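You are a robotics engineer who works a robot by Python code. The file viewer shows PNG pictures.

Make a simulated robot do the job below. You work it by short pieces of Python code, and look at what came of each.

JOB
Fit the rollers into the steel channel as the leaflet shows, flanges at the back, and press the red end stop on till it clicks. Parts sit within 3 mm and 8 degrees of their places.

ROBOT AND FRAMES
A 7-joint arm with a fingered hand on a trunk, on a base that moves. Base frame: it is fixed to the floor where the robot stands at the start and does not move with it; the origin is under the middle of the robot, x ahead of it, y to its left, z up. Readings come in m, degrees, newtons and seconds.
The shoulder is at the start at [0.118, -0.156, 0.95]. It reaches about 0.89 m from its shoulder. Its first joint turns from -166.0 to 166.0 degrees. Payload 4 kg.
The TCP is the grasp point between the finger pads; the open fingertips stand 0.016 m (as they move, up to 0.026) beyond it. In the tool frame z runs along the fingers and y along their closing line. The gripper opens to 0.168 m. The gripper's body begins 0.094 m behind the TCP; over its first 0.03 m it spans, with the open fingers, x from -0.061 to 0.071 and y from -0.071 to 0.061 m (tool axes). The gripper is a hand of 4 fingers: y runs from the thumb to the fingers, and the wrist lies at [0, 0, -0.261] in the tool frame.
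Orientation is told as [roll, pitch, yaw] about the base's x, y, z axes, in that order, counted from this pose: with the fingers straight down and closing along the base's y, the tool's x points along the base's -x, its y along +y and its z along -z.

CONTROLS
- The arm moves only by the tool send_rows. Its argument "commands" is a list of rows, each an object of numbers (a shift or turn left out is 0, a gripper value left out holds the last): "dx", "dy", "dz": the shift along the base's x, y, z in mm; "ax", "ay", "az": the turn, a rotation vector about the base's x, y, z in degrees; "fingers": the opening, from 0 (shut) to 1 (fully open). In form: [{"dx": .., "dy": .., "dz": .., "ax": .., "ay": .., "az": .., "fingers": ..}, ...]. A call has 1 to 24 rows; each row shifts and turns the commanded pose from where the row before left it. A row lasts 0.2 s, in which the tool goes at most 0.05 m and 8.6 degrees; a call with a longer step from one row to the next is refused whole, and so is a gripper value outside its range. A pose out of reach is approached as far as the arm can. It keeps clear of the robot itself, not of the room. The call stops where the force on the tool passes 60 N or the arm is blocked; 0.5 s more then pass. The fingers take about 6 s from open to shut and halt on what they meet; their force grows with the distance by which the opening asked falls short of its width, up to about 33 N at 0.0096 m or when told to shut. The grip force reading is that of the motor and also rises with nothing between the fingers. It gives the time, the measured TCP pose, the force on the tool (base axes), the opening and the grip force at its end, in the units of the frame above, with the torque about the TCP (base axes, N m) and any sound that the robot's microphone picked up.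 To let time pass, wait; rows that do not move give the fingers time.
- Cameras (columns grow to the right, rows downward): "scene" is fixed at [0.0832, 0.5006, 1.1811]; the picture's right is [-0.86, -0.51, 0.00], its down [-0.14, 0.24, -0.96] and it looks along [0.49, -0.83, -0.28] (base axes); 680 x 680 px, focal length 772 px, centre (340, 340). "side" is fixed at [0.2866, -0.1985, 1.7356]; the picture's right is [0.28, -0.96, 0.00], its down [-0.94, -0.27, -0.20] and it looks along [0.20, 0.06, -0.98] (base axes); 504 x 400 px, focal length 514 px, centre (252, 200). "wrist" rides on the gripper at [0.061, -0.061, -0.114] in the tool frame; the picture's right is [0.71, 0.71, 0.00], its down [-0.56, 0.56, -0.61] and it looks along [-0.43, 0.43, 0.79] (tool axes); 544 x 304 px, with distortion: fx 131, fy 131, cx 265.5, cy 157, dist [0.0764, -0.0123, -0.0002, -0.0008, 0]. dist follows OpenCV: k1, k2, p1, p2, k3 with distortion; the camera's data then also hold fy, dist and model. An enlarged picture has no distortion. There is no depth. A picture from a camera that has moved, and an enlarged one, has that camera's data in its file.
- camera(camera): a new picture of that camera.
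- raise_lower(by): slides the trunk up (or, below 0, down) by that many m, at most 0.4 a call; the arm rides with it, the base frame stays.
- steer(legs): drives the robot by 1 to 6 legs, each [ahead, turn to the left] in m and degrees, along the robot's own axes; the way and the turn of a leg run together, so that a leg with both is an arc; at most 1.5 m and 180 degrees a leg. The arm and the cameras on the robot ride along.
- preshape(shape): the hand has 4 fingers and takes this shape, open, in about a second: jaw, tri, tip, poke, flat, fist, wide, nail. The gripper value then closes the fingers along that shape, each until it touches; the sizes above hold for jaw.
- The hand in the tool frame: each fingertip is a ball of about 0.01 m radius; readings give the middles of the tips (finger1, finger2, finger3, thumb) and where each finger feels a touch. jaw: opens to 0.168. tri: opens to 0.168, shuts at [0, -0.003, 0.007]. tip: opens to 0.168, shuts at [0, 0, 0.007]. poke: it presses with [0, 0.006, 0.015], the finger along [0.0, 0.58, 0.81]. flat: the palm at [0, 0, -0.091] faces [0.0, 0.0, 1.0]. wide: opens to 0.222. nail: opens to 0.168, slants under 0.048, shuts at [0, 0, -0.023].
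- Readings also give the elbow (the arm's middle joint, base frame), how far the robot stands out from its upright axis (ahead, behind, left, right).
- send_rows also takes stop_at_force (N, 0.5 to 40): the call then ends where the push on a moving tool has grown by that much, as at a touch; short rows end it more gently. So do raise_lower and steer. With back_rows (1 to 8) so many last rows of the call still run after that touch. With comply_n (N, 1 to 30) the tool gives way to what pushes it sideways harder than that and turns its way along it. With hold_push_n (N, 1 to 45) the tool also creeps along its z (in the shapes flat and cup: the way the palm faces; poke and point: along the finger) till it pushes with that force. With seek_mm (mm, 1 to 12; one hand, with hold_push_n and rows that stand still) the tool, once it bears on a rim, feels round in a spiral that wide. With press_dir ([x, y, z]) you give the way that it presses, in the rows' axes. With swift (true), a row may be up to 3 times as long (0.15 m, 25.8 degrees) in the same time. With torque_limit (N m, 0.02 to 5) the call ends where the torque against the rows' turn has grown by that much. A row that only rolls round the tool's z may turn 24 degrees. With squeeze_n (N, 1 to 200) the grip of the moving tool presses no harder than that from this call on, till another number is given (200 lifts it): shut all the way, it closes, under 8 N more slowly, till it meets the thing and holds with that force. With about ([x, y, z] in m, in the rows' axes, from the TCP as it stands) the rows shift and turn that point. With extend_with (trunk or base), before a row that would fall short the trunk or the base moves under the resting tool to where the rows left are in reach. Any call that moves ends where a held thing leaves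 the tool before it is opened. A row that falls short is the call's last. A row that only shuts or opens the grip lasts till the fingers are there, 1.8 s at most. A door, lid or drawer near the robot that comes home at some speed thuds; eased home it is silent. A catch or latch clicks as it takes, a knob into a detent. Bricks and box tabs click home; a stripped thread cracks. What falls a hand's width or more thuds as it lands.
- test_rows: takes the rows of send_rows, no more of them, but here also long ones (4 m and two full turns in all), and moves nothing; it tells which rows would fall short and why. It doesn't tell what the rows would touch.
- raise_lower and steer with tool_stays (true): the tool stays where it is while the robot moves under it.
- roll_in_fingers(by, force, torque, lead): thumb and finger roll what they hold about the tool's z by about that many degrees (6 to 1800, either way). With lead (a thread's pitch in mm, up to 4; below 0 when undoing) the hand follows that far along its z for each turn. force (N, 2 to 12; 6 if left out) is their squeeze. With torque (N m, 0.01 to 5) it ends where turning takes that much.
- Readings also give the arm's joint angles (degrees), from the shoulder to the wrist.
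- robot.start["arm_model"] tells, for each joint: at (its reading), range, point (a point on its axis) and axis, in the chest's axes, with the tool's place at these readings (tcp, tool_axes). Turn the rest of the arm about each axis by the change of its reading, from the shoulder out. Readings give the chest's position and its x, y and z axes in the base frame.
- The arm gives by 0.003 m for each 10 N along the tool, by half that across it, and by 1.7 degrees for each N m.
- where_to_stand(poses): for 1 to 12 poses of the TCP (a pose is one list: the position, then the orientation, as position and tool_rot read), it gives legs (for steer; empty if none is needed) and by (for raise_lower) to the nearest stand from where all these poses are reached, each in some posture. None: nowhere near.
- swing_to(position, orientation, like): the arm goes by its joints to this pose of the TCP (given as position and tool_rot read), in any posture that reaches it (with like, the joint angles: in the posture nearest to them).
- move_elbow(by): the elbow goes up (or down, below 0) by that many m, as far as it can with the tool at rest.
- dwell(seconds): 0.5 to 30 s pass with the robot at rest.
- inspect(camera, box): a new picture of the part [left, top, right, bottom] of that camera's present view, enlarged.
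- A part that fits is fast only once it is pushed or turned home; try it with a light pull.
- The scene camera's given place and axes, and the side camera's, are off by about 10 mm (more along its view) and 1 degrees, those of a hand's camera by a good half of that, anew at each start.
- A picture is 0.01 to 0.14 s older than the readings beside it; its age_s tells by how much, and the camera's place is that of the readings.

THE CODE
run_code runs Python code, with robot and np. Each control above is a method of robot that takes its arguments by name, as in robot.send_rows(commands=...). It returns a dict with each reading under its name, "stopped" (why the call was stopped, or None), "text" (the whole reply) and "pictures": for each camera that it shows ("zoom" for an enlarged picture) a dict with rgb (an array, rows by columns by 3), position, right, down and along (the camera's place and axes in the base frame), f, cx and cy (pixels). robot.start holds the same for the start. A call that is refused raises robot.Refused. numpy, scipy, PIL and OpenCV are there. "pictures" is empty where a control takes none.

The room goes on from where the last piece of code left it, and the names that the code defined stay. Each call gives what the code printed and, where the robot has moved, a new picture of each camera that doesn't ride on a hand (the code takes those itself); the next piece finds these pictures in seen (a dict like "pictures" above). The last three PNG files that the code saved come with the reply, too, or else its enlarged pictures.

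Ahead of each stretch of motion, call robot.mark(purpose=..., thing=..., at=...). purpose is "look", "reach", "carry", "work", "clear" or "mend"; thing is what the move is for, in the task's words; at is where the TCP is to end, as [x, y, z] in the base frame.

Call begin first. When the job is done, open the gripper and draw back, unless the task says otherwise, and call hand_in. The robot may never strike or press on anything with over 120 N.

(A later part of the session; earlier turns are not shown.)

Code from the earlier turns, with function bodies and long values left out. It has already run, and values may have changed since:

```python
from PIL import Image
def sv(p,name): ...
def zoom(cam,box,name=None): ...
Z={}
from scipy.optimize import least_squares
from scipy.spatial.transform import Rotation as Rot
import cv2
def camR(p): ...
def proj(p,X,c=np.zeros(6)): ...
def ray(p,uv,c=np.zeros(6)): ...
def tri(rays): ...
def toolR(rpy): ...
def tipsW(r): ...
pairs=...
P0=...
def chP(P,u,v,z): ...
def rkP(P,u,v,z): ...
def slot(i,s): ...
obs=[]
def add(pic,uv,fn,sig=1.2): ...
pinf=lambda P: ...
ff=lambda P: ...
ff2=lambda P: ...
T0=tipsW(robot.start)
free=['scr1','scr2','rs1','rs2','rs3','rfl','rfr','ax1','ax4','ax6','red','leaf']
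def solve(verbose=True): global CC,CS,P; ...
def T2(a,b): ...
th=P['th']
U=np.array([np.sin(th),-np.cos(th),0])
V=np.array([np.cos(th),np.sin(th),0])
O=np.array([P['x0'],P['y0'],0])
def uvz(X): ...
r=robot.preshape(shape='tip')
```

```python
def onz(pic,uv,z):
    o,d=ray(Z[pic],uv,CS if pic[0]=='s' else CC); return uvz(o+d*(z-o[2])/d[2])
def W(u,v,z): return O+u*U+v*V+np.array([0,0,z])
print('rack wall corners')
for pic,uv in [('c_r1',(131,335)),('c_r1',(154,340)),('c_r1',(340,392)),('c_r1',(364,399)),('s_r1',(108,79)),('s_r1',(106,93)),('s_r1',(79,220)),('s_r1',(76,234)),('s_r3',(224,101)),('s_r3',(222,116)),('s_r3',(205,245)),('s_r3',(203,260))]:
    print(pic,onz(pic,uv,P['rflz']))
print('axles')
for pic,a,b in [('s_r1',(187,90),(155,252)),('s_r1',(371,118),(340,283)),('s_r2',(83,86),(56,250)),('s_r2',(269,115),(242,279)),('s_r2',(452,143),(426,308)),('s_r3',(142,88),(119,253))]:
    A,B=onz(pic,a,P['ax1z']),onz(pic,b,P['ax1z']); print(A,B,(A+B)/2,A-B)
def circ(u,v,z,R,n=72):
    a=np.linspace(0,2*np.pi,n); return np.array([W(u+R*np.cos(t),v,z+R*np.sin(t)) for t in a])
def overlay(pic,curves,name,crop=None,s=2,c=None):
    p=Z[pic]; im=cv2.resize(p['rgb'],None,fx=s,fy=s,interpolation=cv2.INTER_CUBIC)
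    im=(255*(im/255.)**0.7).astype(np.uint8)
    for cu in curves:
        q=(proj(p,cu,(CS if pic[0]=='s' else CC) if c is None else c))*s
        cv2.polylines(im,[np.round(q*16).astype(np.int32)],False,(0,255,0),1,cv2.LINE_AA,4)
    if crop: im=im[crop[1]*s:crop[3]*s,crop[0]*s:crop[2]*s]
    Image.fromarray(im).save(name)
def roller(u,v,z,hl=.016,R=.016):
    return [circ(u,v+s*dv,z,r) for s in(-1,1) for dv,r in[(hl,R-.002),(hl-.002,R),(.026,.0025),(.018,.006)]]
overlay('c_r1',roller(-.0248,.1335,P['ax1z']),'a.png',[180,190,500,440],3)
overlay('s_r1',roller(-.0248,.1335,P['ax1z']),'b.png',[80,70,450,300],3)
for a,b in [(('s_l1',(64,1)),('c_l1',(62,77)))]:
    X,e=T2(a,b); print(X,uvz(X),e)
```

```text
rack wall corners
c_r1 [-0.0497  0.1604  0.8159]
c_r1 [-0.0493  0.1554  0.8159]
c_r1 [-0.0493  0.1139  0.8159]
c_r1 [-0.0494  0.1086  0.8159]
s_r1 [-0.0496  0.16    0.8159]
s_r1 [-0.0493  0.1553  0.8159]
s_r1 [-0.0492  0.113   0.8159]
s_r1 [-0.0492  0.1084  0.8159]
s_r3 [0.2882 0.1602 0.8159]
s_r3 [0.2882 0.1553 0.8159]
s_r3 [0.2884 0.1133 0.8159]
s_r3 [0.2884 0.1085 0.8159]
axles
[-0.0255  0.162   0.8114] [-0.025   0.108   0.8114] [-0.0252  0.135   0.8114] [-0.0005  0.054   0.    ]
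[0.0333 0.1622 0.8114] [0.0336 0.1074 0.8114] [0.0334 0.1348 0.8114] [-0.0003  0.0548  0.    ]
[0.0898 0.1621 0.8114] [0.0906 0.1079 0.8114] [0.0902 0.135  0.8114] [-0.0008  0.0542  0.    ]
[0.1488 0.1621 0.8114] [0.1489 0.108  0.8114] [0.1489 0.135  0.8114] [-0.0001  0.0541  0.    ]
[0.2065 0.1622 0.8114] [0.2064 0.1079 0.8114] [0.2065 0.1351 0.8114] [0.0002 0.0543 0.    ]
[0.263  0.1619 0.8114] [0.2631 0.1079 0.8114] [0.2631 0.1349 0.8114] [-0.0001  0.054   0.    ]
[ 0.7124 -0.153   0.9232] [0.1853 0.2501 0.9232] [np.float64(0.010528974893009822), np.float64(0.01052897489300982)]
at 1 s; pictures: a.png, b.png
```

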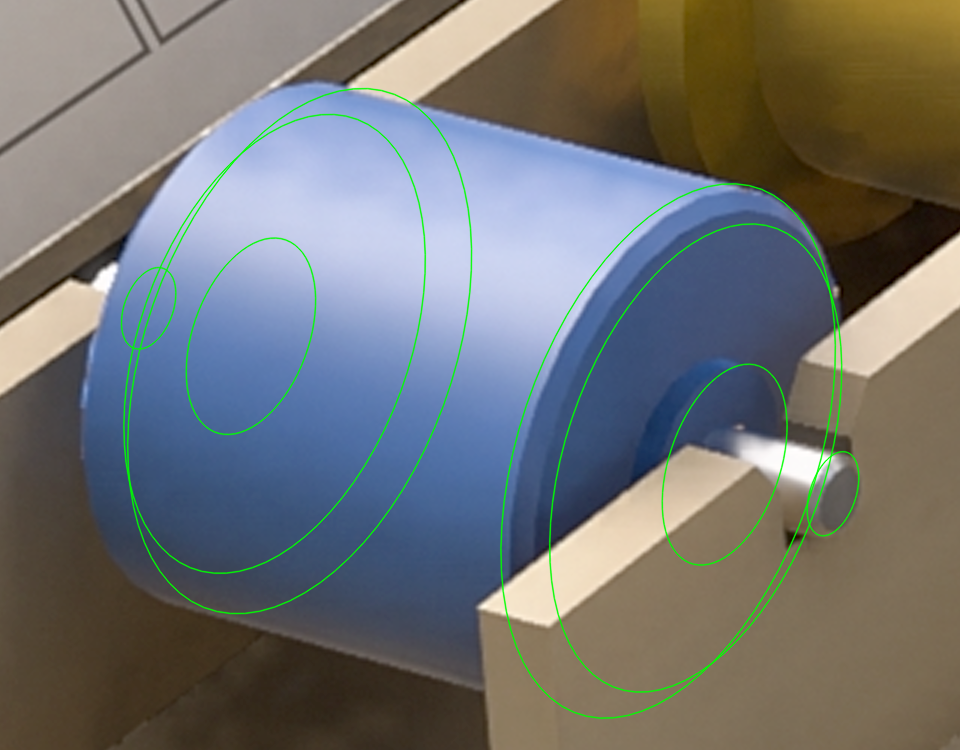

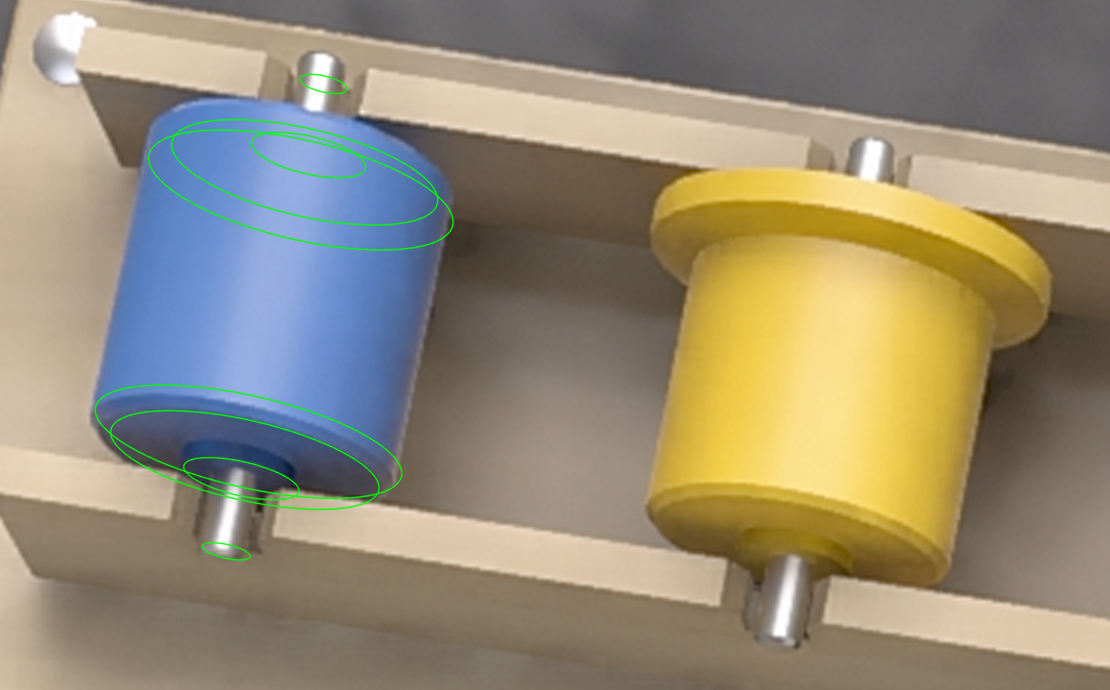

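```python
X,e=T2(('s_l1',(216,19)),('c_l1',(62,75))); print(X,uvz(X),e)
RU=[-.0252,.0334,.0902,.1489,.2065,.2631]; RV=.1348
thd=np.degrees(P['th'])
last=r
def rowto(p_from,R_from,p_to,R_to):
    d=(np.array(p_to)-np.array(p_from))*1000; a=Rot.from_matrix(R_to@R_from.T).as_rotvec(degrees=True)
    return dict(dx=d[0],dy=d[1],dz=d[2],ax=a[0],ay=a[1],az=a[2])
for yaw in (thd+90,thd-90):
    pts=[W(RU[3],RV,.9),W(RU[3],RV,.83),W(.05,0,.86),W(RU[0],RV,.83),W(RU[0],RV,.92),W(RU[5],RV,.83),W(.3264,.14,.93),W(.3,0,.86),W(0,0,.86)]
    rows=[];p=last['position'];R=toolR(last['tool_rot'])
    for q in pts:
        rows.append(rowto(p,R,q,toolR([0,0,yaw])));p=q;R=toolR([0,0,yaw])
    print(yaw,robot.test_rows(commands=rows)['text'])
    print(robot.where_to_stand(poses=[list(q)+[0,0,yaw] for q in pts])['text'])
```

```text
[ 0.7398 -0.1956  0.9038] [0.2305 0.2728 0.9038] [np.float64(0.000171603253253832), np.float64(0.00017160325325383605)]
96.14219193138584 would fall short: row 1 (row 1: joint 7 at its end (1 is at the shoulder); short by 0.05 m and 12.0 degrees; another posture of the arm reaches the last pose; with extend_with the robot looks for a place from which the rows are in reach)
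fingertips at the last pose, as now bent (base frame): [[0.456, -0.114, 0.869], [0.351, -0.005, 0.853], [0.431, 0.125, 0.869], [0.536, 0.015, 0.853]]
legs: [[0.075, 0.0]]
by: 0.0
-83.85780806861416 every row is in reach
fingertips at the last pose, as now bent (base frame): [[0.431, 0.125, 0.869], [0.536, 0.015, 0.853], [0.456, -0.114, 0.869], [0.351, -0.005, 0.853]]
legs: [[0.075, 0.0]]
by: 0.0
at 1 s; pictures: scene, side
```

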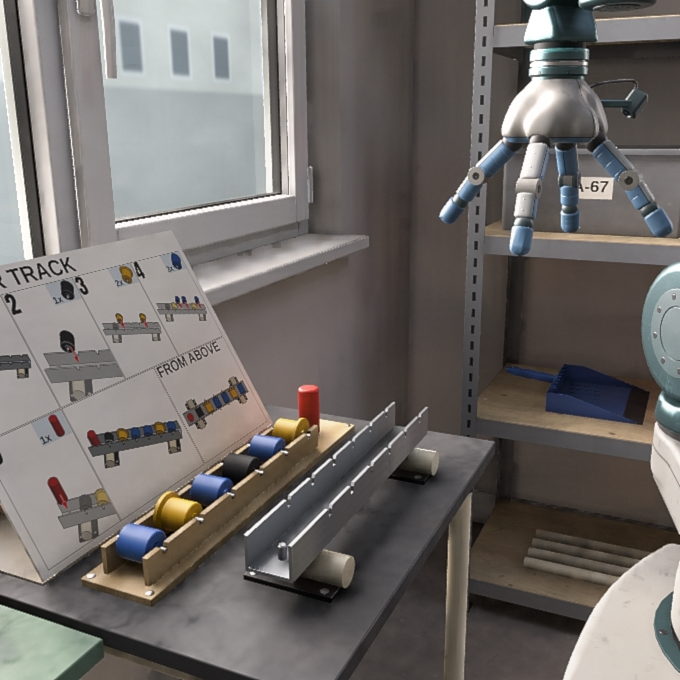

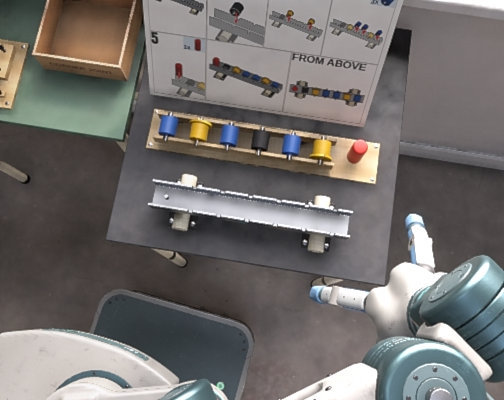

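```python
YA=thd-90; YB=thd-270
def test(poses,frm=None):
    frm=frm or last
    rows=[];p=frm['position'];R=toolR(frm['tool_rot'])
    for q,Rq in poses:
        if np.isscalar(Rq): Rq=toolR([0,0,Rq])
        rows.append(rowto(p,R,q,Rq));p=q;R=Rq
    return robot.test_rows(commands=rows)['text'].split('\n')[0]
pre=[(W(RU[3],RV,.9),YA),(W(.05,0,.86),YA),(W(RU[1],RV,.83),YA),(W(.1,0,.86),YA),(W(RU[5],RV,.83),YA),(W(RU[5],RV,.9),YA),(W(.255,.05,.92),YA-30),(W(.25,0.01,.92),YA-120)]
print(test(pre+[(W(.249,0,.9),YB),(W(.249,0,.86),YB)]))
print(test(pre+[(W(.1,0,.9),YB),(W(.1,0,.86),YB)]))
print(test(pre+[(W(.249,0,.9),YB),(W(RU[2],RV,.83),YB),(W(.15,0,.86),YB),(W(RU[0],RV,.83),YB),(W(.2,0,.86),YB),(W(RU[4],RV,.83),YB),(W(.3,0,.86),YB),(W(.326,RV,.84),YB),(W(0,0,.86),YB)]))
```

```text
every row is in reach
every row is in reach
every row is in reach
at 1 s; pictures: scene, side
```

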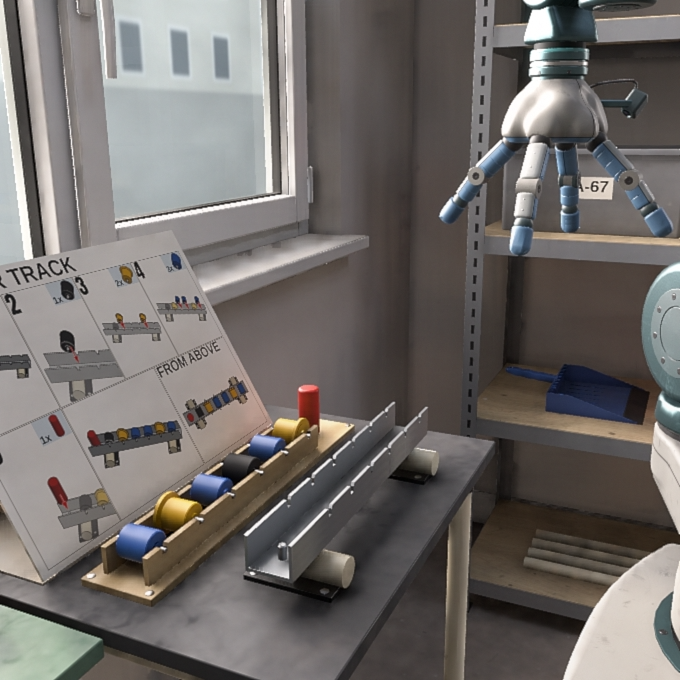

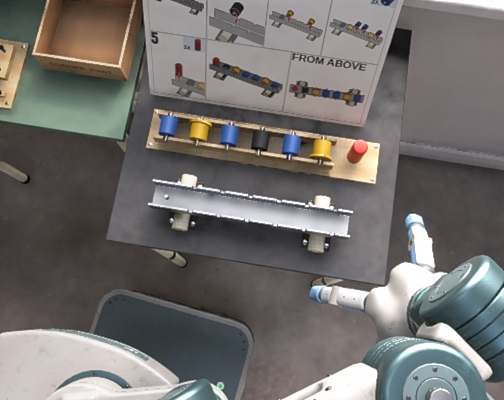

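```python
from scipy.interpolate import PchipInterpolator
from math import comb
cmd={'p':np.array(last['position'],float),'R':toolR([0,0,0])}
def show(r):
    print('stopped:',r['stopped'],'| t',r['time'],'uvz',uvz(r['position']),'rot',r['tool_rot'],'F',r['contact_force'],'M',r.get('moment'),'open',r['opening'],'grip',r['grasp_force'])
    print(' tips',r['fingertips']); print(' tips uvz',uvz(tipsW(r)).round(4).tolist()); print(' joints',r['joint angles'],'trunk',r['trunk travel left (down, up)'],'base',r['robot x, y, heading'])
    known=('time','position','tool_rot','contact_force','moment','opening','grasp_force','shape','fingertips','joint angles','elbow','trunk travel','robot x','stands out','chest')
    for l in r['text'].split('\n'):
        if not l.startswith(known): print(' >',l)
def send(poses,fing=None,**kw):
    global last
    rows=[];p=cmd['p'];R=cmd['R']
    for i,(q,Rq) in enumerate(poses):
        row={k:round(float(v),3) for k,v in rowto(p,R,q,Rq).items()}
        f=fing[i] if isinstance(fing,(list,np.ndarray)) else fing
        if f is not None: row['fingers']=float(f)
        rows.append(row);p=np.array(q);R=Rq
    r=robot.send_rows(commands=rows,**kw); last=r
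    if r['stopped'] or 'hold_push_n' in kw or 'comply_n' in kw: cmd['p']=np.array(r['position'],float); cmd['R']=toolR(r['tool_rot'])
    else: cmd['p']=p; cmd['R']=R
    show(r); return r
def bez(pts,s):
    n=len(pts)-1; return sum(comb(n,k)*(1-s)**(n-k)*s**k*np.array(pts[k]) for k in range(n+1))
def ease(x): x=np.clip(x,0,1); return x*x*(3-2*x)
def curve(pts,n):
    ss=np.linspace(0,1,400); C=np.array([bez(pts,s) for s in ss]); L=np.r_[0,np.cumsum(np.linalg.norm(np.diff(C,axis=0),axis=1))]
    return [bez(pts,np.interp(ease((i+1)/n)*L[-1],L,ss)) for i in range(n)]
def leafgap(poses,half=.04):
    pts=np.array([[.12,0,-.009],[-.12,0,-.009],[0,half,.007],[0,-half,.007],[.08,-.08,-.125]])
    g=[]
    for q,R in poses:
        X=uvz(q+pts@R.T); g.append((((.2071-X[:,1])*.866+(X[:,2]-.791)*.5)-.012).min())
    return min(g)
goal=W(RU[3],RV,.866)
n=22
ps=curve([cmd['p'],W(RU[3]+.02,RV-.03,1.0),W(RU[3],RV,.95),goal],n)
poses=[(p,toolR([0,0,YA*ease((i+1)/16)])) for i,p in enumerate(ps)]
print(leafgap(poses,.07))
robot.mark(purpose='reach',thing='black roller',at=list(W(RU[3],RV,.832)))
r=send(poses,.25)
R1=r
```

```text
0.02399179999999995
stopped: None | t 5.6 uvz [0.1477 0.1347 0.865 ] rot [0.0, 0.4, -83.6] F [0.2, -0.5, 1.1] M [-0.03, -0.02, 0.01] open 0.0425 grip 0.0
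 tips [[0.1239, -0.0004, -0.0125], [0.0005, 0.0311, 0.0065], [-0.1243, 0.0001, -0.0119], [-0.0002, -0.0296, 0.0075]]
 tips uvz [[0.0239, 0.1338, 0.8784], [0.147, 0.1658, 0.8585], [0.2721, 0.1354, 0.876], [0.148, 0.1051, 0.8575]]
 joints [25.9, -17.4, 22.2, 102.3, -0.4, 55.5, -14.5] trunk [-0.514, 0.076] base [-0.0018, -0.0006, 0.0]
 > joints allow a turn about the tool's z of: [200.0, -160.0]
at 6 s; pictures: scene, side
```

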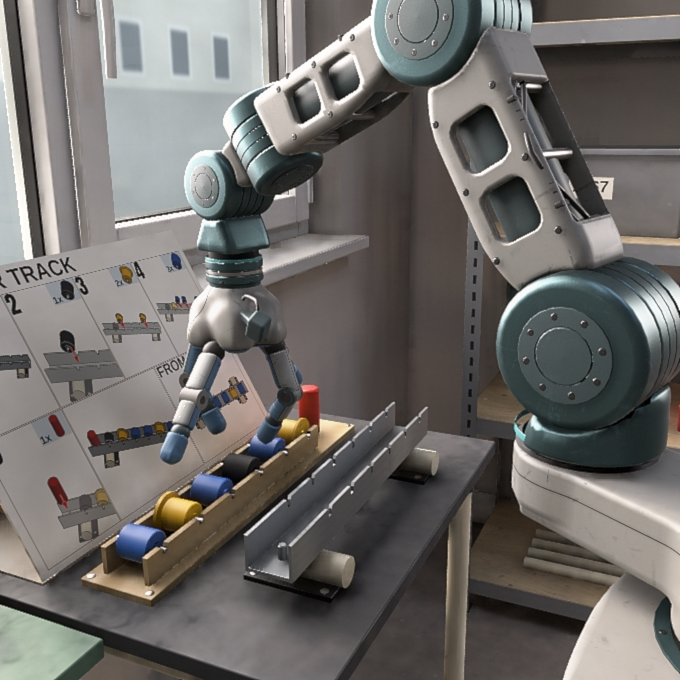

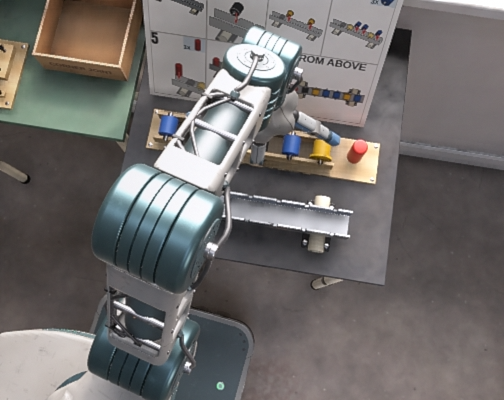

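```python
def sph(pic,X,r=.0095):
    p=Z[pic]; d=X-p['position']; d/=np.linalg.norm(d); a=np.cross(d,[0.1,0.2,1]);a/=np.linalg.norm(a); b=np.cross(d,a)
    return np.array([X+r*(np.cos(t)*a+np.sin(t)*b) for t in np.linspace(0,2*np.pi,50)])
Z['c_a1']=zoom('scene',[150,345,315,510]); Z['s_a1']=zoom('side',[245,95,350,178])
T1=tipsW(R1)
overlay('c_a1',[sph('c_a1',x) for x in T1],'a.png',s=2)
overlay('s_a1',[sph('s_a1',x) for x in T1],'b.png',s=2)
print(proj(Z['c_a1'],T1,CC)*2,proj(Z['s_a1'],T1,CS)*2)
Z['w_a1']=zoom('wrist',[150,75,390,210],'c.png')
```

```text
[[ 165.8703  923.92  ]
 [ 538.1177  669.7206]
 [1171.056   301.8404]
 [ 930.1002  745.9989]] [[-527.882   223.2708]
 [ 170.5987  202.392 ]
 [ 834.0012  430.3227]
 [ 123.64    514.4794]]
at 6 s; pictures: a.png, b.png, c.png
```

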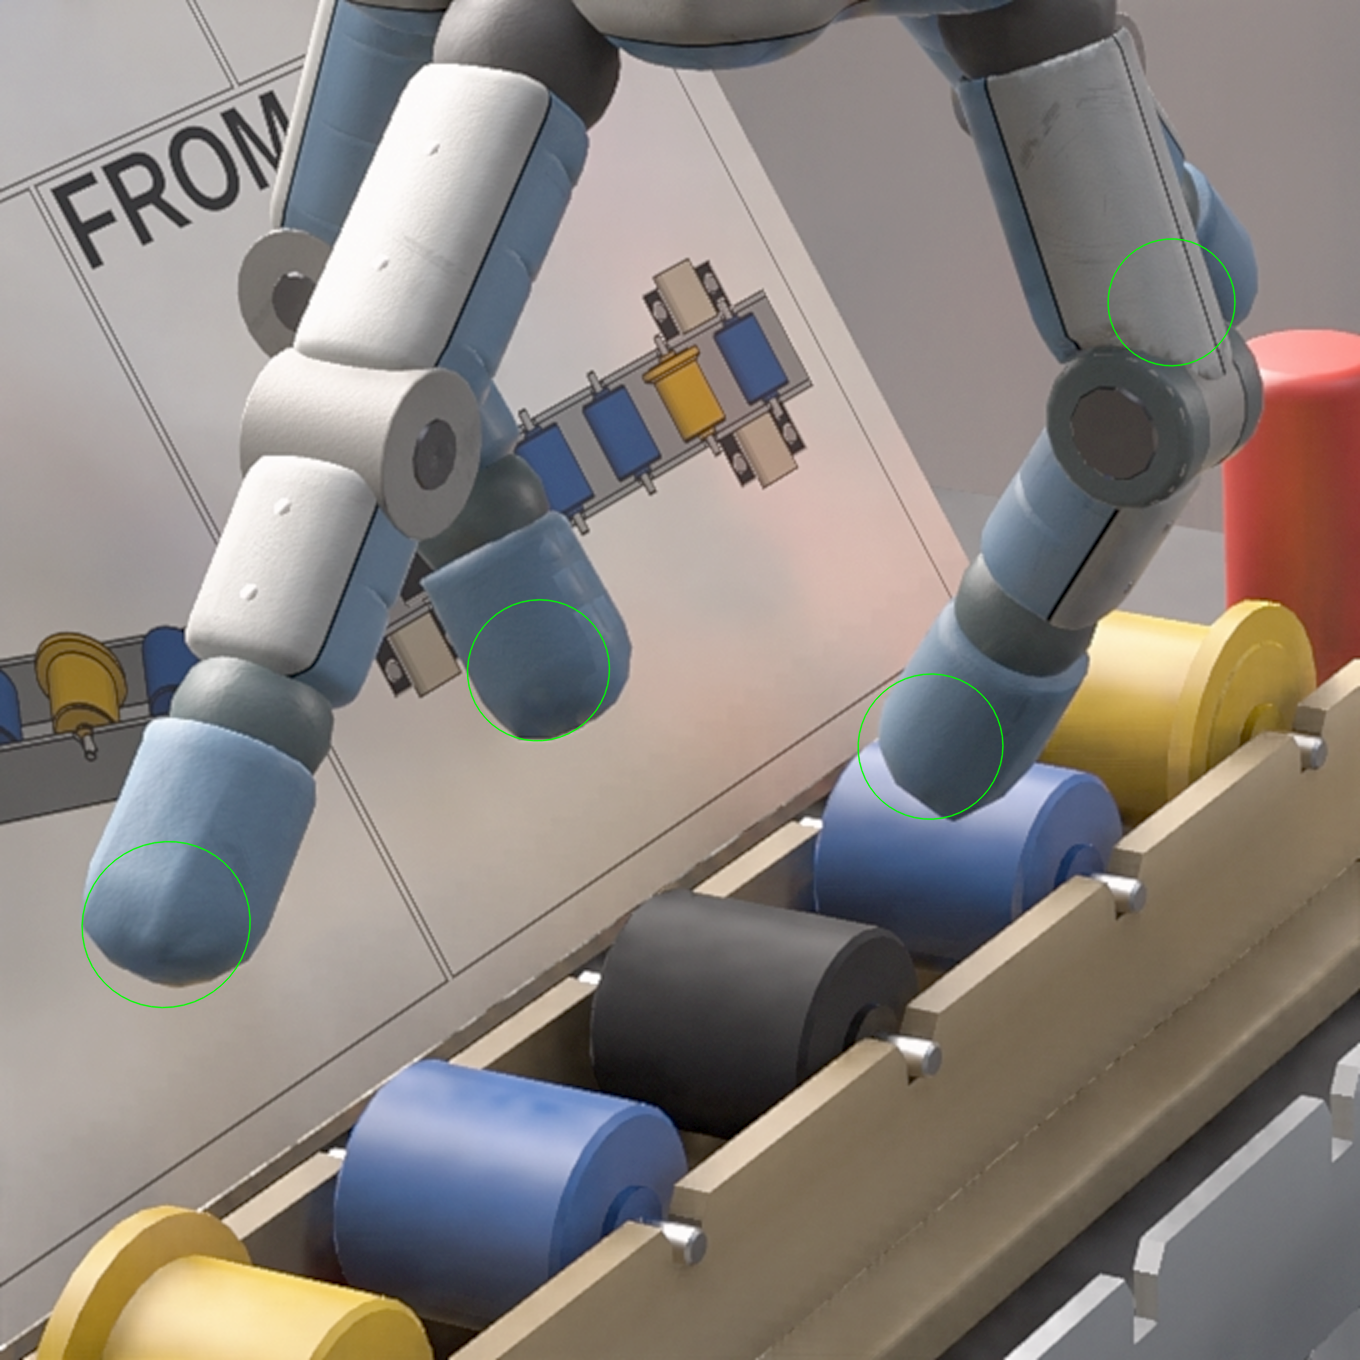

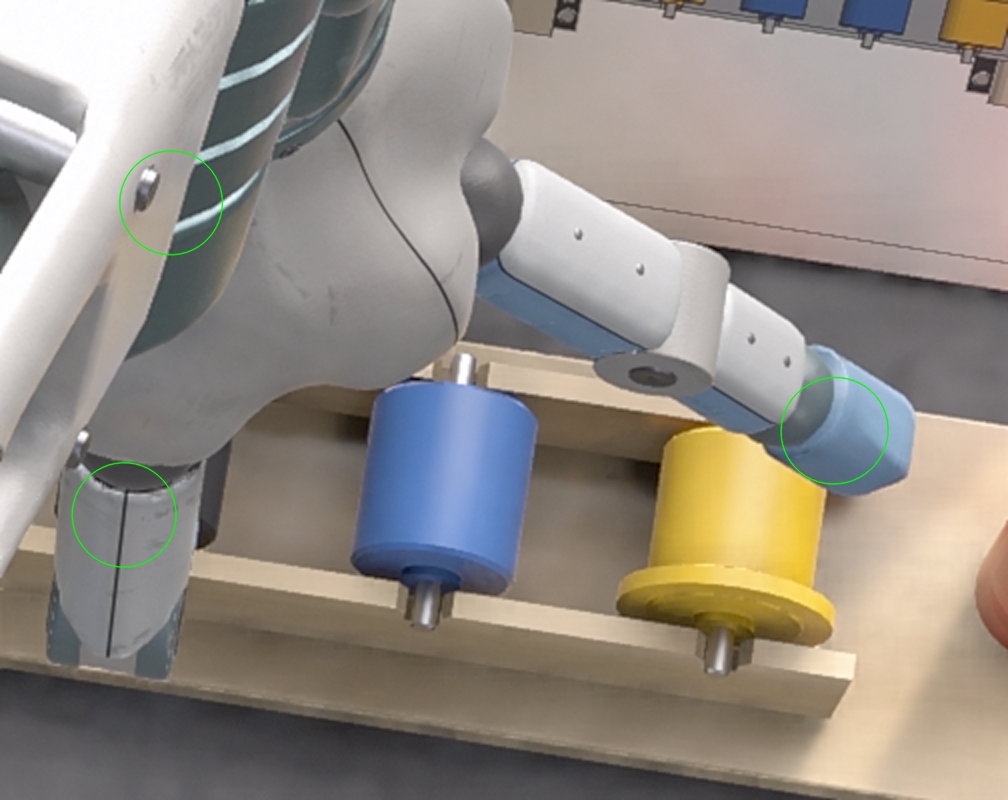

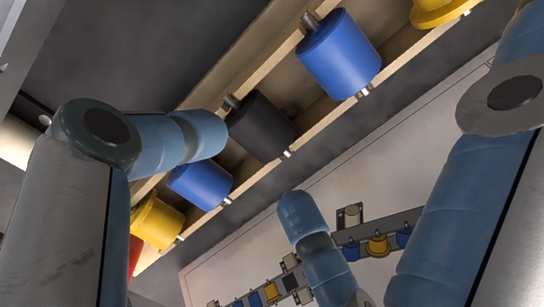

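```python
def big(pic,name,s=2): overlay(pic,[],name,s=s)
Z['w_a2']=zoom('wrist',[215,75,345,150]); big('w_a2','a.png')
Z['w_a3']=zoom('wrist',[180,115,310,195]); big('w_a3','b.png')
Z['w_a4']=zoom('wrist',[50,20,290,170]); big('w_a4','c.png')
print({k:v for k,v in Z['w_a2'].items() if k!='rgb'}); print(R1['position'],cmd['p'])
```

```text
{'position': array([ 0.5262, -0.0748,  0.9809]), 'right': array([0.6233, 0.782 , 0.0025]), 'down': array([ 0.6167, -0.4936,  0.6131]), 'along': array([ 0.4807, -0.3806, -0.79  ]), 'f': 551.5, 'cx': 213.5, 'cy': 335.9, 'age_s': 0.02}
[0.5937, -0.128, 0.865] [ 0.5939 -0.1292  0.866 ]
at 6 s; pictures: a.png, b.png, c.png
```

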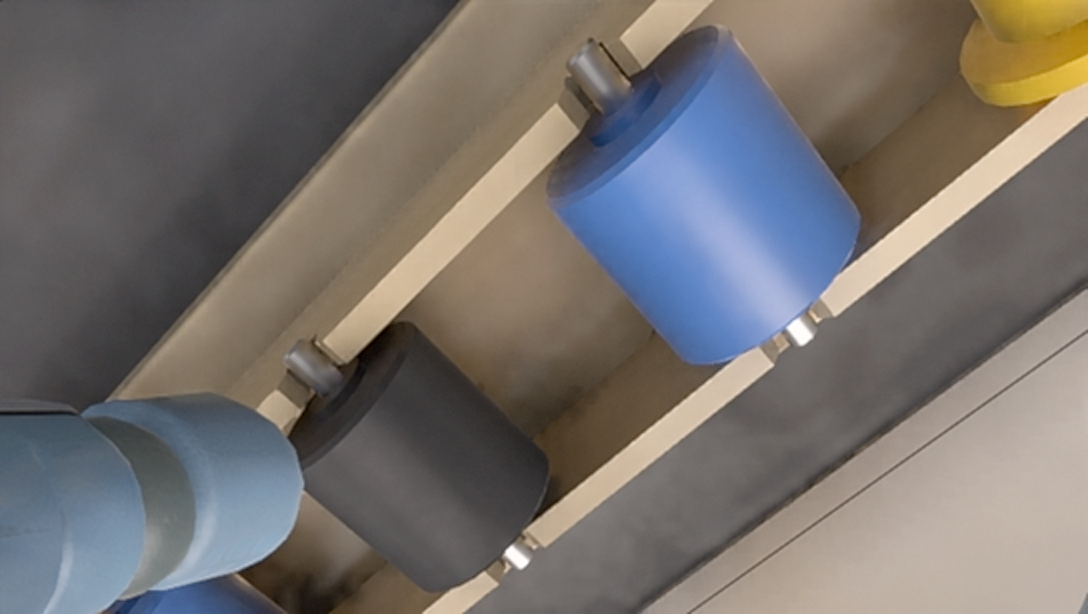

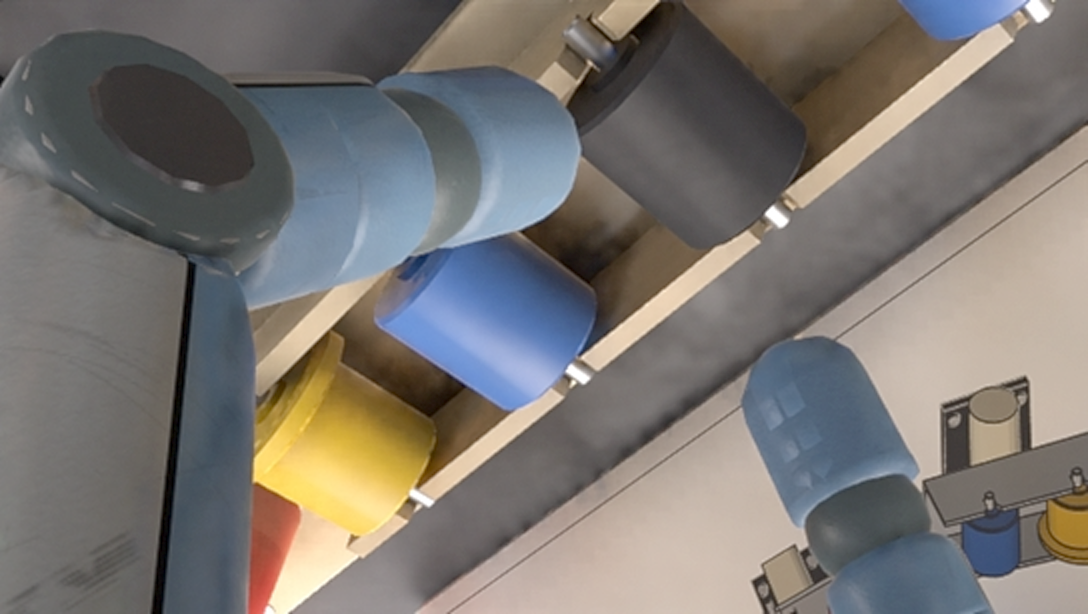

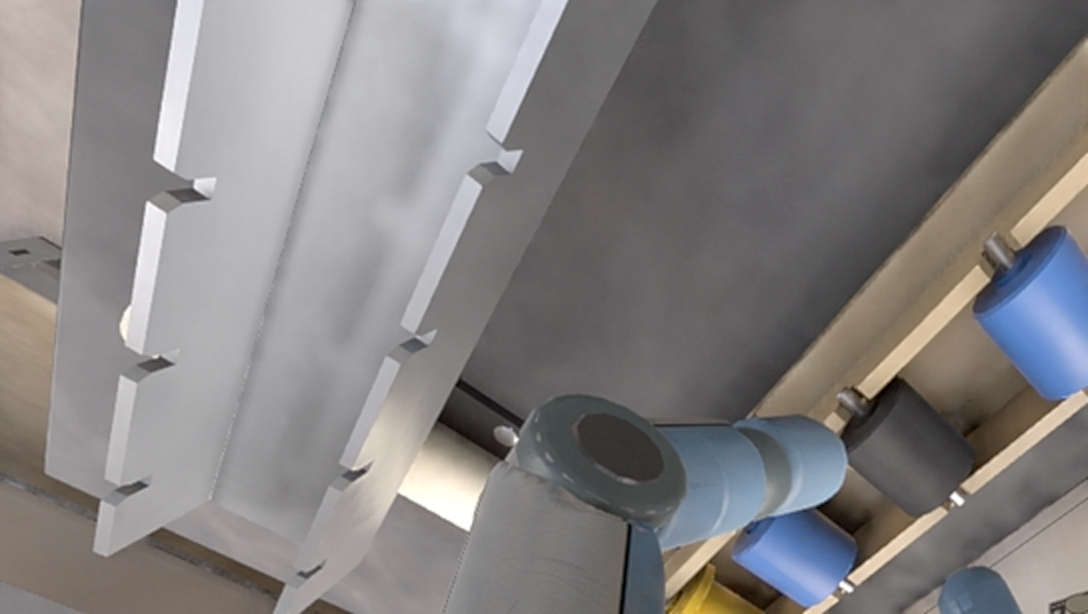

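```python
obs_old=[o for o in obs if o[0] not in('c_h1','c_h2','s_h1')]
Q0={k:v for k,v in P.items() if k not in('rx','ry','rz','rth','rp')}
Q0.update(cw=.005,rv=.1348,za=.8114,al=.0272,rb=.04,zb=-.085,l1=.055,l2=.055,kw=.012,kwt=.012,tipoff=0.)
for i in range(6): Q0['ru%d'%i]=RU[i]
SIG={k:.1 for k in Q0}; SIG.update(rb=.01,zb=.01,l1=.01,l2=.01,kw=.003,kwt=.003,tipoff=.001)
HP={'0':(np.array([.3344,-.3625,1.0695]),toolR([0,0,0])),'a':((np.array(R1['position'])+cmd['p'])/2,toolR([0,0.2,-83.75]))}
WP={}  # wrist picture -> pose key
OB=[(pic,uv,(lambda Q,H,fn=fn:fn(Q)),sig) for pic,uv,fn,sig in obs_old]
def ad(pic,uv,fn,sig,s=1): OB.append((pic,np.array(uv,float)/s,fn,sig))
DIR=np.array([[1,0,0],[0,1,0],[-1,0,0],[0,-1,0.]])
def knuck(Q,r,z):
    d=np.array([r-Q['rb'],z-Q['zb']]); L=np.linalg.norm(d); a=(Q['l1']**2-Q['l2']**2+L*L)/(2*L); h=np.sqrt(max(Q['l1']**2-a*a,1e-8)); e=d/L
    return np.array([Q['rb'],Q['zb']])+a*e+h*np.array([e[1],-e[0]])
def disc(key,i,rz,side):
    def f(Q,H):
        k=knuck(Q,*rz); x=DIR[i]*k[0]+np.array([0,0,k[1]])+np.array(side)*Q['kwt' if i==3 else 'kw']; return H[key][0]+H[key][1]@x
    return f
def tipf(key,i,rz):
    def f(Q,H):
        k=knuck(Q,*rz); e=np.array(rz)-k; t=np.array(rz)+e/np.linalg.norm(e)*Q['tipoff']; return H[key][0]+H[key][1]@(DIR[i]*t[0]+np.array([0,0,t[1]]))
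    return f
op=(.0935,.007); idl=(.124,-.0122); pn=(.0305,.007)
for pic,uv,i in [('c_h1',(171,389),2),('c_h1',(483,489),1),('c_h2',(151,363),3),('c_h2',(541,456),0),('s_h1',(66,286),1),('s_h1',(409,86),2)]: ad(pic,uv,tipf('0',i,op),4 if pic[0]=='c' else 2.5)
ad('c_h1',(251,100),disc('0',2,op,[0,1,0]),2);ad('c_h1',(597,145),disc('0',1,op,[1,0,0]),2);ad('c_h2',(206,83),disc('0',3,op,[1,0,0]),2);ad('c_h2',(456,128),disc('0',0,op,[0,1,0]),2);ad('s_h1',(420,111),disc('0',2,op,[0,1,0]),1.5)
ad('c_a1',(176,897),tipf('a',0,idl),3.5,2);ad('c_a1',(553,660),tipf('a',1,pn),3,2);ad('c_a1',(953,738),tipf('a',3,pn),3,2);ad('c_a1',(1190,272),tipf('a',2,idl),5,2);ad('s_a1',(860,438),tipf('a',2,idl),2.5,2)
ad('c_a1',(434,453),disc('a',0,idl,[0,-1,0]),2,2);ad('c_a1',(1114,432),disc('a',3,pn,[1,0,0]),1.5,2);ad('s_a1',(652,376),disc('a',2,idl,[0,-1,0]),1.5,2)
ad('w_a3',(172,125),disc('a',3,pn,[1,0,0]),2,2);ad('w_a1',(514,92),disc('a',0,idl,[0,-1,0]),3);ad('w_a3',(513,152),tipf('a',3,pn),3.5,2);ad('w_a3',(803,393),tipf('a',1,pn),2.5,2)
def axl(i,s): return lambda Q,H: chP(Q,Q['ru%d'%i],Q['rv']+s*Q['al'],Q['za']-Q['zt'])
for i,(pic,a,b) in enumerate([('s_r1',(187,90),(155,252)),('s_r1',(371,118),(340,283)),('s_r2',(83,86),(56,250)),('s_r2',(269,115),(242,279)),('s_r2',(452,143),(426,308)),('s_r3',(142,88),(119,253))]):
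    ad(pic,a,axl(i,1),1.5); ad(pic,b,axl(i,-1),1.5)
for pic,uv,i in [('c_r1',(459,355),0),('c_r1',(646,206),1),('c_r2',(170,578),1),('c_r2',(357,429),2),('c_r2',(530,292),3),('c_r3',(259,503),4),('c_r3',(391,399),5)]: ad(pic,uv,axl(i,-1),1.5)
for pic,uv,i,s in [('w_a2',(582,53),2,-1),('w_a2',(806,336),2,1),('w_a2',(296,353),3,-1),('w_a2',(523,561),3,1),('w_a3',(586,378),4,1),('w_a3',(430,503),5,1)]: ad(pic,uv,axl(i,s),1.2,2)
def chm(i,e,w,s): return lambda Q,H: chP(Q,Q['s1']+(i-1)*Q['pitch']+e*Q['cw'],s*Q[w],0)
for uv,i,e,w,s in [((153,158),4,-1,'wo',-1),((173,170),4,-1,'wi',-1),((146,202),4,1,'wo',-1),((166,212),4,1,'wi',-1),((485,128),4,-1,'wi',1),((502,143),4,-1,'wo',1),((466,174),4,1,'wi',1),((482,187),4,1,'wo',1),
 ((125,344),5,-1,'wo',-1),((141,354),5,-1,'wi',-1),((119,374),5,1,'wo',-1),((137,383),5,1,'wi',-1),((400,323),5,-1,'wi',1),((414,334),5,-1,'wo',1),((386,355),5,1,'wi',1),((400,365),5,1,'wo',1)]: ad('w_a4',uv,chm(i,e,w,s),1,2)
ad('w_a4',(93,551),lambda Q,H:chP(Q,Q['L1'],-Q['wo'],0),1,2);ad('w_a4',(107,557),lambda Q,H:chP(Q,Q['L1'],-Q['wi'],0),1,2);ad('w_a4',(211,499),lambda Q,H:chP(Q,Q['L1'],-Q['wi'],-Q['hf']),1,2)
# wrist mount in the tool frame
s2=np.sqrt(.5); el=np.arcsin(.6142)
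MW=np.array([[s2,s2,0],[-s2*np.cos(el),s2*np.cos(el),-np.sin(el)],[-s2*np.sin(el),s2*np.sin(el),np.cos(el)]]); PW=np.array([.0612,-.0612,-.114])
def wcam(pic,h):
    p=dict(Z[pic]); A=MW@h[1].T; p['position']=h[0]+h[1]@PW; p['right'],p['down'],p['along']=A; return p
def solve2(thr=1.8):
    global Q,H,CS,CC,CW,U,V,O,RU,RV,thd
    names=list(Q0); keys=list(HP); nk=len(keys)
    def unpack(x):
        H={k:(HP[k][0]+x[18+6*j:21+6*j],Rot.from_rotvec(x[21+6*j:24+6*j]).as_matrix()@HP[k][1]) for j,k in enumerate(keys)}
        return dict(zip(names,x[18+6*nk:])),H
    def res(x):
        Q,H=unpack(x); out=np.zeros((len(OB),2)); g={}
        for i,o in enumerate(OB): g.setdefault(o[0],[]).append(i)
        for pic,ii in g.items():
            c={'s':x[:6],'c':x[6:12],'w':x[12:18]}[pic[0]]
            p=wcam(pic,H[pic[2]]) if pic[0]=='w' else Z[pic]
            out[ii]=(proj(p,np.array([OB[i][2](Q,H) for i in ii]),c)-np.array([OB[i][1] for i in ii]))/np.array([OB[i][3] for i in ii])[:,None]
        pr=np.array([.008,.008,.015,.015,.015,.015])
        ex=[(Q['scr1z']-Q['scr2z'])/2e-4,(Q['rs1z']-Q['rs2z'])/2e-4,(Q['rs1z']-Q['rs3z'])/2e-4,(Q['rflz']-Q['rfrz'])/2e-4]+[f(Q,H) for f in EXTRA]
        return np.r_[out.ravel(),x[:6]/pr,x[6:12]/pr,x[12:18]/pr/.6,x[18:18+6*nk]/np.tile([5e-4]*3+[.002]*3,nk),ex,[(Q[k]-Q0[k])/SIG[k] for k in names]]
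    s=least_squares(res,np.r_[np.zeros(18+6*nk),[Q0[k] for k in names]],x_scale=.001,max_nfev=25)
    Q,H=unpack(s.x); CS,CC,CW=s.x[:6],s.x[6:12],s.x[12:18]
    sd=np.sqrt(np.diag(np.linalg.inv(s.jac.T@s.jac)))
    print('cost',s.cost,len(s.fun),len(s.x)); print(CS,CC,CW); print(s.x[18:18+6*nk].reshape(-1,6))
    for k,d in zip(names,sd[18+6*nk:]):
        if k[:2] not in('sc','rs','ax','le'): print(k,round(Q[k],4),'+-',round(d,4),end='; ')
    print()
    for i,o in enumerate(OB):
        if np.abs(s.fun[2*i:2*i+2]).max()>thr: print(o[0],o[1],s.fun[2*i:2*i+2]*o[3])
    th=Q['th']; U=np.array([np.sin(th),-np.cos(th),0]); V=np.array([np.cos(th),np.sin(th),0]); O=np.array([Q['x0'],Q['y0'],0]); thd=np.degrees(th)
    RU=[Q['ru%d'%i] for i in range(6)]; RV=Q['rv']
EXTRA=[]
solve2(); print(uvz(H['a'][0]))
```

```text
cost 20269.16263222997 350 96
[-0.0704  0.0348  0.0072 -0.0468 -0.0821  0.0513] [ 0.0648  0.0004  0.0029 -0.0153  0.0861 -0.0127] [-0.0104  0.0076 -0.0091  0.0011 -0.0679  0.0152]
[[-0.0037  0.0031 -0.0024  0.0001 -0.0125  0.0095]
 [ 0.0041 -0.0032  0.0024 -0.0001  0.0008  0.0133]]
x0 0.4326 +- 0.0007; y0 -0.0002 +- 0.0008; zt 0.8459 +- 0.0008; th 0.1788 +- 0.0024; L0 0.0244 +- 0.0003; L1 0.3343 +- 0.0008; wo 0.0224 +- 0.0001; wi 0.0197 +- 0.0001; s1 0.0477 +- 0.0003; pitch 0.0497 +- 0.0001; dep -0.0009 +- 0.0006; hp 0.0157 +- 0.0003; hf 0.0293 +- 0.0002; al 0.0288 +- 0.0001; rflx 0.5362 +- 0.001; rfly 0.0653 +- 0.0009; rflz 0.8164 +- 0.001; rfrx 0.5975 +- 0.0009; rfry -0.2731 +- 0.001; rfrz 0.8164 +- 0.001; redx 0.6344 +- 0.001; redy -0.3045 +- 0.001; redz 0.8534 +- 0.0011; cw 0.0054 +- 0.0001; rv 0.1421 +- 0.0003; za 0.8119 +- 0.0009; rb 0.0315 +- 0.0043; zb -0.1009 +- 0.0045; l1 0.0658 +- 0.0061; l2 0.0619 +- 0.0005; kw 0.013 +- 0.0003; kwt 0.0016 +- 0.0004;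 tipoff -0.0029 +- 0.0005; ru0 -0.0208 +- 0.0004; ru1 0.0387 +- 0.0004; ru2 0.098 +- 0.0004; ru3 0.1587 +- 0.0005; ru4 0.2161 +- 0.0006; ru5 0.2742 +- 0.0007; 
s_ch1 [79.5 86. ] [0.4152 8.5216]
s_ch1 [78. 96.] [0.2164 7.2563]
s_ch1 [ 49.5 227. ] [3.6408 5.1871]
s_ch1 [ 48. 237.] [3.4002 4.1366]
c_ch1 [ 49. 271.] [5.2324 9.6634]
c_ch1 [ 65. 275.] [3.8164 8.7803]
c_ch1 [290. 332.] [-2.8196 -1.5506]
c_ch1 [307. 336.] [-4.4439 -2.2644]
s_ch3 [437.5 139. ] [1.45   4.4122]
s_ch3 [436. 149.] [2.1939 3.1035]
s_ch3 [420. 283.] [ 7.0359 -2.6398]
s_ch3 [419. 293.] [ 7.2615 -3.7394]
c_ch3 [351. 102.] [2.4414 7.7846]
c_ch3 [363. 104.] [2.4357 7.2154]
c_ch3 [547. 132.] [-3.4976  0.4568]
c_ch3 [559. 134.] [-3.066  -0.0602]
s_ch1 [330. 137.] [-6.693  -0.8287]
s_ch1 [303. 277.] [-3.4204 -3.0777]
s_ch2 [ 78.  103.5] [-5.0939 -0.9244]
s_ch2 [245. 130.] [-5.589 -1.475]
s_ch2 [412.  157.5] [-7.0693 -3.1792]
s_ch2 [ 53. 244.] [-1.7156 -3.7713]
s_ch2 [221. 271.] [-1.1296 -4.9212]
s_ch2 [390. 298.] [-2.5533 -6.2259]
s_ch3 [162. 107.] [-10.4263  -4.7356]
s_ch3 [331.  133.5] [-15.8512  -5.7428]
s_ch3 [142.5 248. ] [-6.3776 -8.384 ]
s_ch3 [313. 276.] [-11.2936 -10.9942]
s_ch1 [156. 185.] [-2.969   8.8212]
s_ch1 [ 97. 121.] [-9.6314  9.469 ]
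c_ch1 [ 75. 449.] [ 5.9187 -1.0751]
s_ch3 [415. 168.] [-3.5109  5.202 ]
c_ch3 [362. 244.] [ 5.7227 -2.638 ]
s_ch1 [187. 333.] [-0.5135  6.4945]
s_r1 [102.  86.] [-0.0339 -6.0163]
s_r2 [242. 279.] [1.183  4.8555]
s_r3 [119. 253.] [0.962 4.502]
c_h1 [171. 389.] [22.5143  7.6792]
c_h1 [483. 489.] [-18.329   4.533]
c_h2 [151. 363.] [41.3263  1.7787]
c_h2 [541. 456.] [13.3513 -2.0457]
s_h1 [ 66. 286.] [ 15.888 -10.679]
s_h1 [409.  86.] [ 0.555  12.8732]
c_h1 [251. 100.] [2.0629 5.5168]
c_h1 [597. 145.] [-5.7152 -2.218 ]
c_h2 [206.  83.] [-17.2685  -3.196 ]
c_h2 [456. 128.] [ 0.1518 -5.8359]
s_h1 [420. 111.] [ 6.2184 -1.2734]
c_a1 [ 88.  448.5] [-13.7376 -12.0272]
c_a1 [276.5 330. ] [ 2.6698 -8.1095]
c_a1 [476.5 369. ] [ -4.2974 -13.5402]
c_a1 [595. 136.] [6.5049 9.5458]
s_a1 [430. 219.] [ 0.2052 12.3909]
c_a1 [557. 216.] [  6.8365 -16.3458]
s_a1 [326. 188.] [9.7151 9.874 ]
w_a3 [86.  62.5] [ 24.1103 -19.1841]
w_a1 [514.  92.] [-29.3993 -16.1118]
w_a3 [256.5  76. ] [ 13.5358 -24.6964]
w_a3 [401.5 196.5] [  9.0243 -17.7076]
s_r1 [187.  90.] [ 0.9473 -7.9236]
s_r1 [371. 118.] [ 3.4346 -5.4286]
s_r1 [340. 283.] [ 5.0581 -1.8452]
s_r2 [83. 86.] [10.5674 -2.9042]
s_r2 [ 56. 250.] [11.1422  1.5831]
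s_r2 [269. 115.] [12.4743 -1.177 ]
s_r2 [242. 279.] [16.0298  3.2093]
s_r2 [452. 143.] [ 5.8782 -0.3309]
s_r2 [426. 308.] [11.214   2.9578]
s_r3 [142.  88.] [3.9651 0.1087]
s_r3 [119. 253.] [9.0823 3.2962]
c_r1 [459. 355.] [-2.7113 -3.3939]
c_r1 [646. 206.] [-4.3067 -0.8819]
c_r2 [170. 578.] [-5.1572 -1.9396]
c_r2 [357. 429.] [ 0.9075 -5.4798]
c_r2 [530. 292.] [ 1.7907 -5.8648]
w_a2 [291.   26.5] [ -1.1297 -11.0314]
w_a2 [403. 168.] [ -3.2839 -15.7351]
w_a2 [148.  176.5] [  4.0179 -12.9052]
w_a2 [261.5 280.5] [  4.6675 -14.7179]
w_a3 [293. 189.] [ 10.4733 -14.0505]
w_a3 [215.  251.5] [ 12.1692 -11.6915]
w_a4 [76.5 79. ] [ 19.44   -36.0271]
w_a4 [86.5 85. ] [ 18.3954 -35.6517]
w_a4 [ 73. 101.] [ 17.9125 -33.1364]
w_a4 [ 83. 106.] [ 16.5766 -32.2753]
w_a4 [242.5  64. ] [-26.6301  64.3524]
w_a4 [251.   71.5] [-28.6523  61.464 ]
w_a4 [233.  87.] [-25.4253  59.7825]
w_a4 [241.   93.5] [-27.0849  57.5717]
w_a4 [ 62.5 172. ] [ 13.1715 -28.6807]
w_a4 [ 70.5 177. ] [ 12.9243 -29.2485]
w_a4 [ 59.5 187. ] [ 12.5785 -25.8921]
w_a4 [ 68.5 191.5] [ 11.1101 -26.2681]
w_a4 [200.  161.5] [-18.1804  42.5044]
w_a4 [207. 167.] [-19.3006  40.3659]
w_a4 [193.  177.5] [-17.3892  40.2989]
w_a4 [200.  182.5] [-18.6282  38.4534]
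w_a4 [ 46.5 275.5] [ 4.4636 -9.8555]
w_a4 [ 53.5 278.5] [  3.6475 -10.3208]
w_a4 [105.5 249.5] [-2.4193 -6.5744]
[0.1589 0.1392 0.8679]
at 6 s; pictures: none, as the robot has not moved
```

```python
OB=[o for o in OB if not (o[0]=='w_a4' and o[1][0]>150)]
for uv,i,e,w,s in [((485,128),3,-1,'wi',1),((502,143),3,-1,'wo',1),((466,174),3,1,'wi',1),((482,187),3,1,'wo',1),((400,323),4,-1,'wi',1),((414,334),4,-1,'wo',1),((386,355),4,1,'wi',1),((400,365),4,1,'wo',1)]: ad('w_a4',uv,chm(i,e,w,s),1,2)
solve2(); print(uvz(H['a'][0]))
```

```text
cost 37.80179825241141 350 96
[-0.0025 -0.0057  0.0149 -0.0045 -0.0022 -0.0107] [ 0.0008 -0.0079  0.0043 -0.0006  0.0139 -0.0029] [ 0.0037 -0.0021 -0.0002  0.0037 -0.      0.0078]
[[ 0.0002  0.0003 -0.0002  0.      0.0005  0.0006]
 [-0.0003 -0.0003  0.0001  0.0017 -0.0002 -0.0004]]
x0 0.4432 +- 0.0007; y0 0.0069 +- 0.0007; zt 0.846 +- 0.0008; th 0.11 +- 0.0023; L0 0.0246 +- 0.0003; L1 0.3289 +- 0.0007; wo 0.0229 +- 0.0001; wi 0.02 +- 0.0001; s1 0.0497 +- 0.0003; pitch 0.0499 +- 0.0001; dep 0.0085 +- 0.0007; hp 0.0169 +- 0.0003; hf 0.0312 +- 0.0002; al 0.0273 +- 0.0001; rflx 0.5461 +- 0.001; rfly 0.0681 +- 0.0009; rflz 0.8146 +- 0.001; rfrx 0.5832 +- 0.0009; rfry -0.2684 +- 0.0009; rfrz 0.8146 +- 0.001; redx 0.6191 +- 0.0009; redy -0.3028 +- 0.001; redz 0.8488 +- 0.0011; cw 0.005 +- 0.0001; rv 0.1349 +- 0.0003; za 0.8102 +- 0.0009; rb 0.0421 +- 0.0027; zb -0.1006 +- 0.0036; l1 0.0616 +- 0.0042; l2 0.059 +- 0.0005; kw 0.0105 +- 0.0003; kwt 0.011 +- 0.0004; tipoff 0.0007 +- 0.0005; ru0 -0.0252 +- 0.0004; ru1 0.0337 +- 0.0004; ru2 0.0902 +- 0.0004; ru3 0.1492 +- 0.0005; ru4 0.2071 +- 0.0006; ru5 0.2638 +- 0.0007; 
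c_a1 [276.5 330. ] [ 6.3347 -1.5826]
[0.1514 0.1345 0.8656]
at 6 s; pictures: none, as the robot has not moved
```

```python
YA=thd-90; YB=thd-270; RA=toolR([0,0,YA]); RB=toolR([0,0,YB])
za=Q['za']
poses=[(W(RU[3],RV,z),RA) for z in (.856,.846,.839,.834,za+.021)]
r=send(poses,stop_at_force=6)
R2=r
Z['c_b1']=zoom('scene',[185,410,298,523]); 
overlay('c_b1',[sph('c_b1',x) for x in tipsW(r)],'a.png',s=2)
Z['w_b1']=zoom('wrist',[200,80,330,155]); big('w_b1','b.png')
```

```text
stopped: None | t 7.4 uvz [0.1477 0.1344 0.831 ] rot [0.0, 0.4, -83.6] F [-0.5, -0.2, 0.9] M [-0.01, 0.0, -0.02] open 0.0425 grip 0.0
 tips [[0.1239, -0.0004, -0.0125], [0.0005, 0.0311, 0.0065], [-0.1243, 0.0001, -0.0119], [-0.0002, -0.0296, 0.0075]]
 tips uvz [[0.0239, 0.1338, 0.8444], [0.1471, 0.1655, 0.8245], [0.2721, 0.1347, 0.842], [0.1479, 0.1048, 0.8235]]
 joints [25.7, -17.5, 25.8, 104.6, -0.4, 49.7, -14.3] trunk [-0.514, 0.076] base [-0.0018, -0.0006, 0.0]
 > joints allow a turn about the tool's z of: [200.0, -160.0]
at 7 s; pictures: scene, side, a.png, b.png
```

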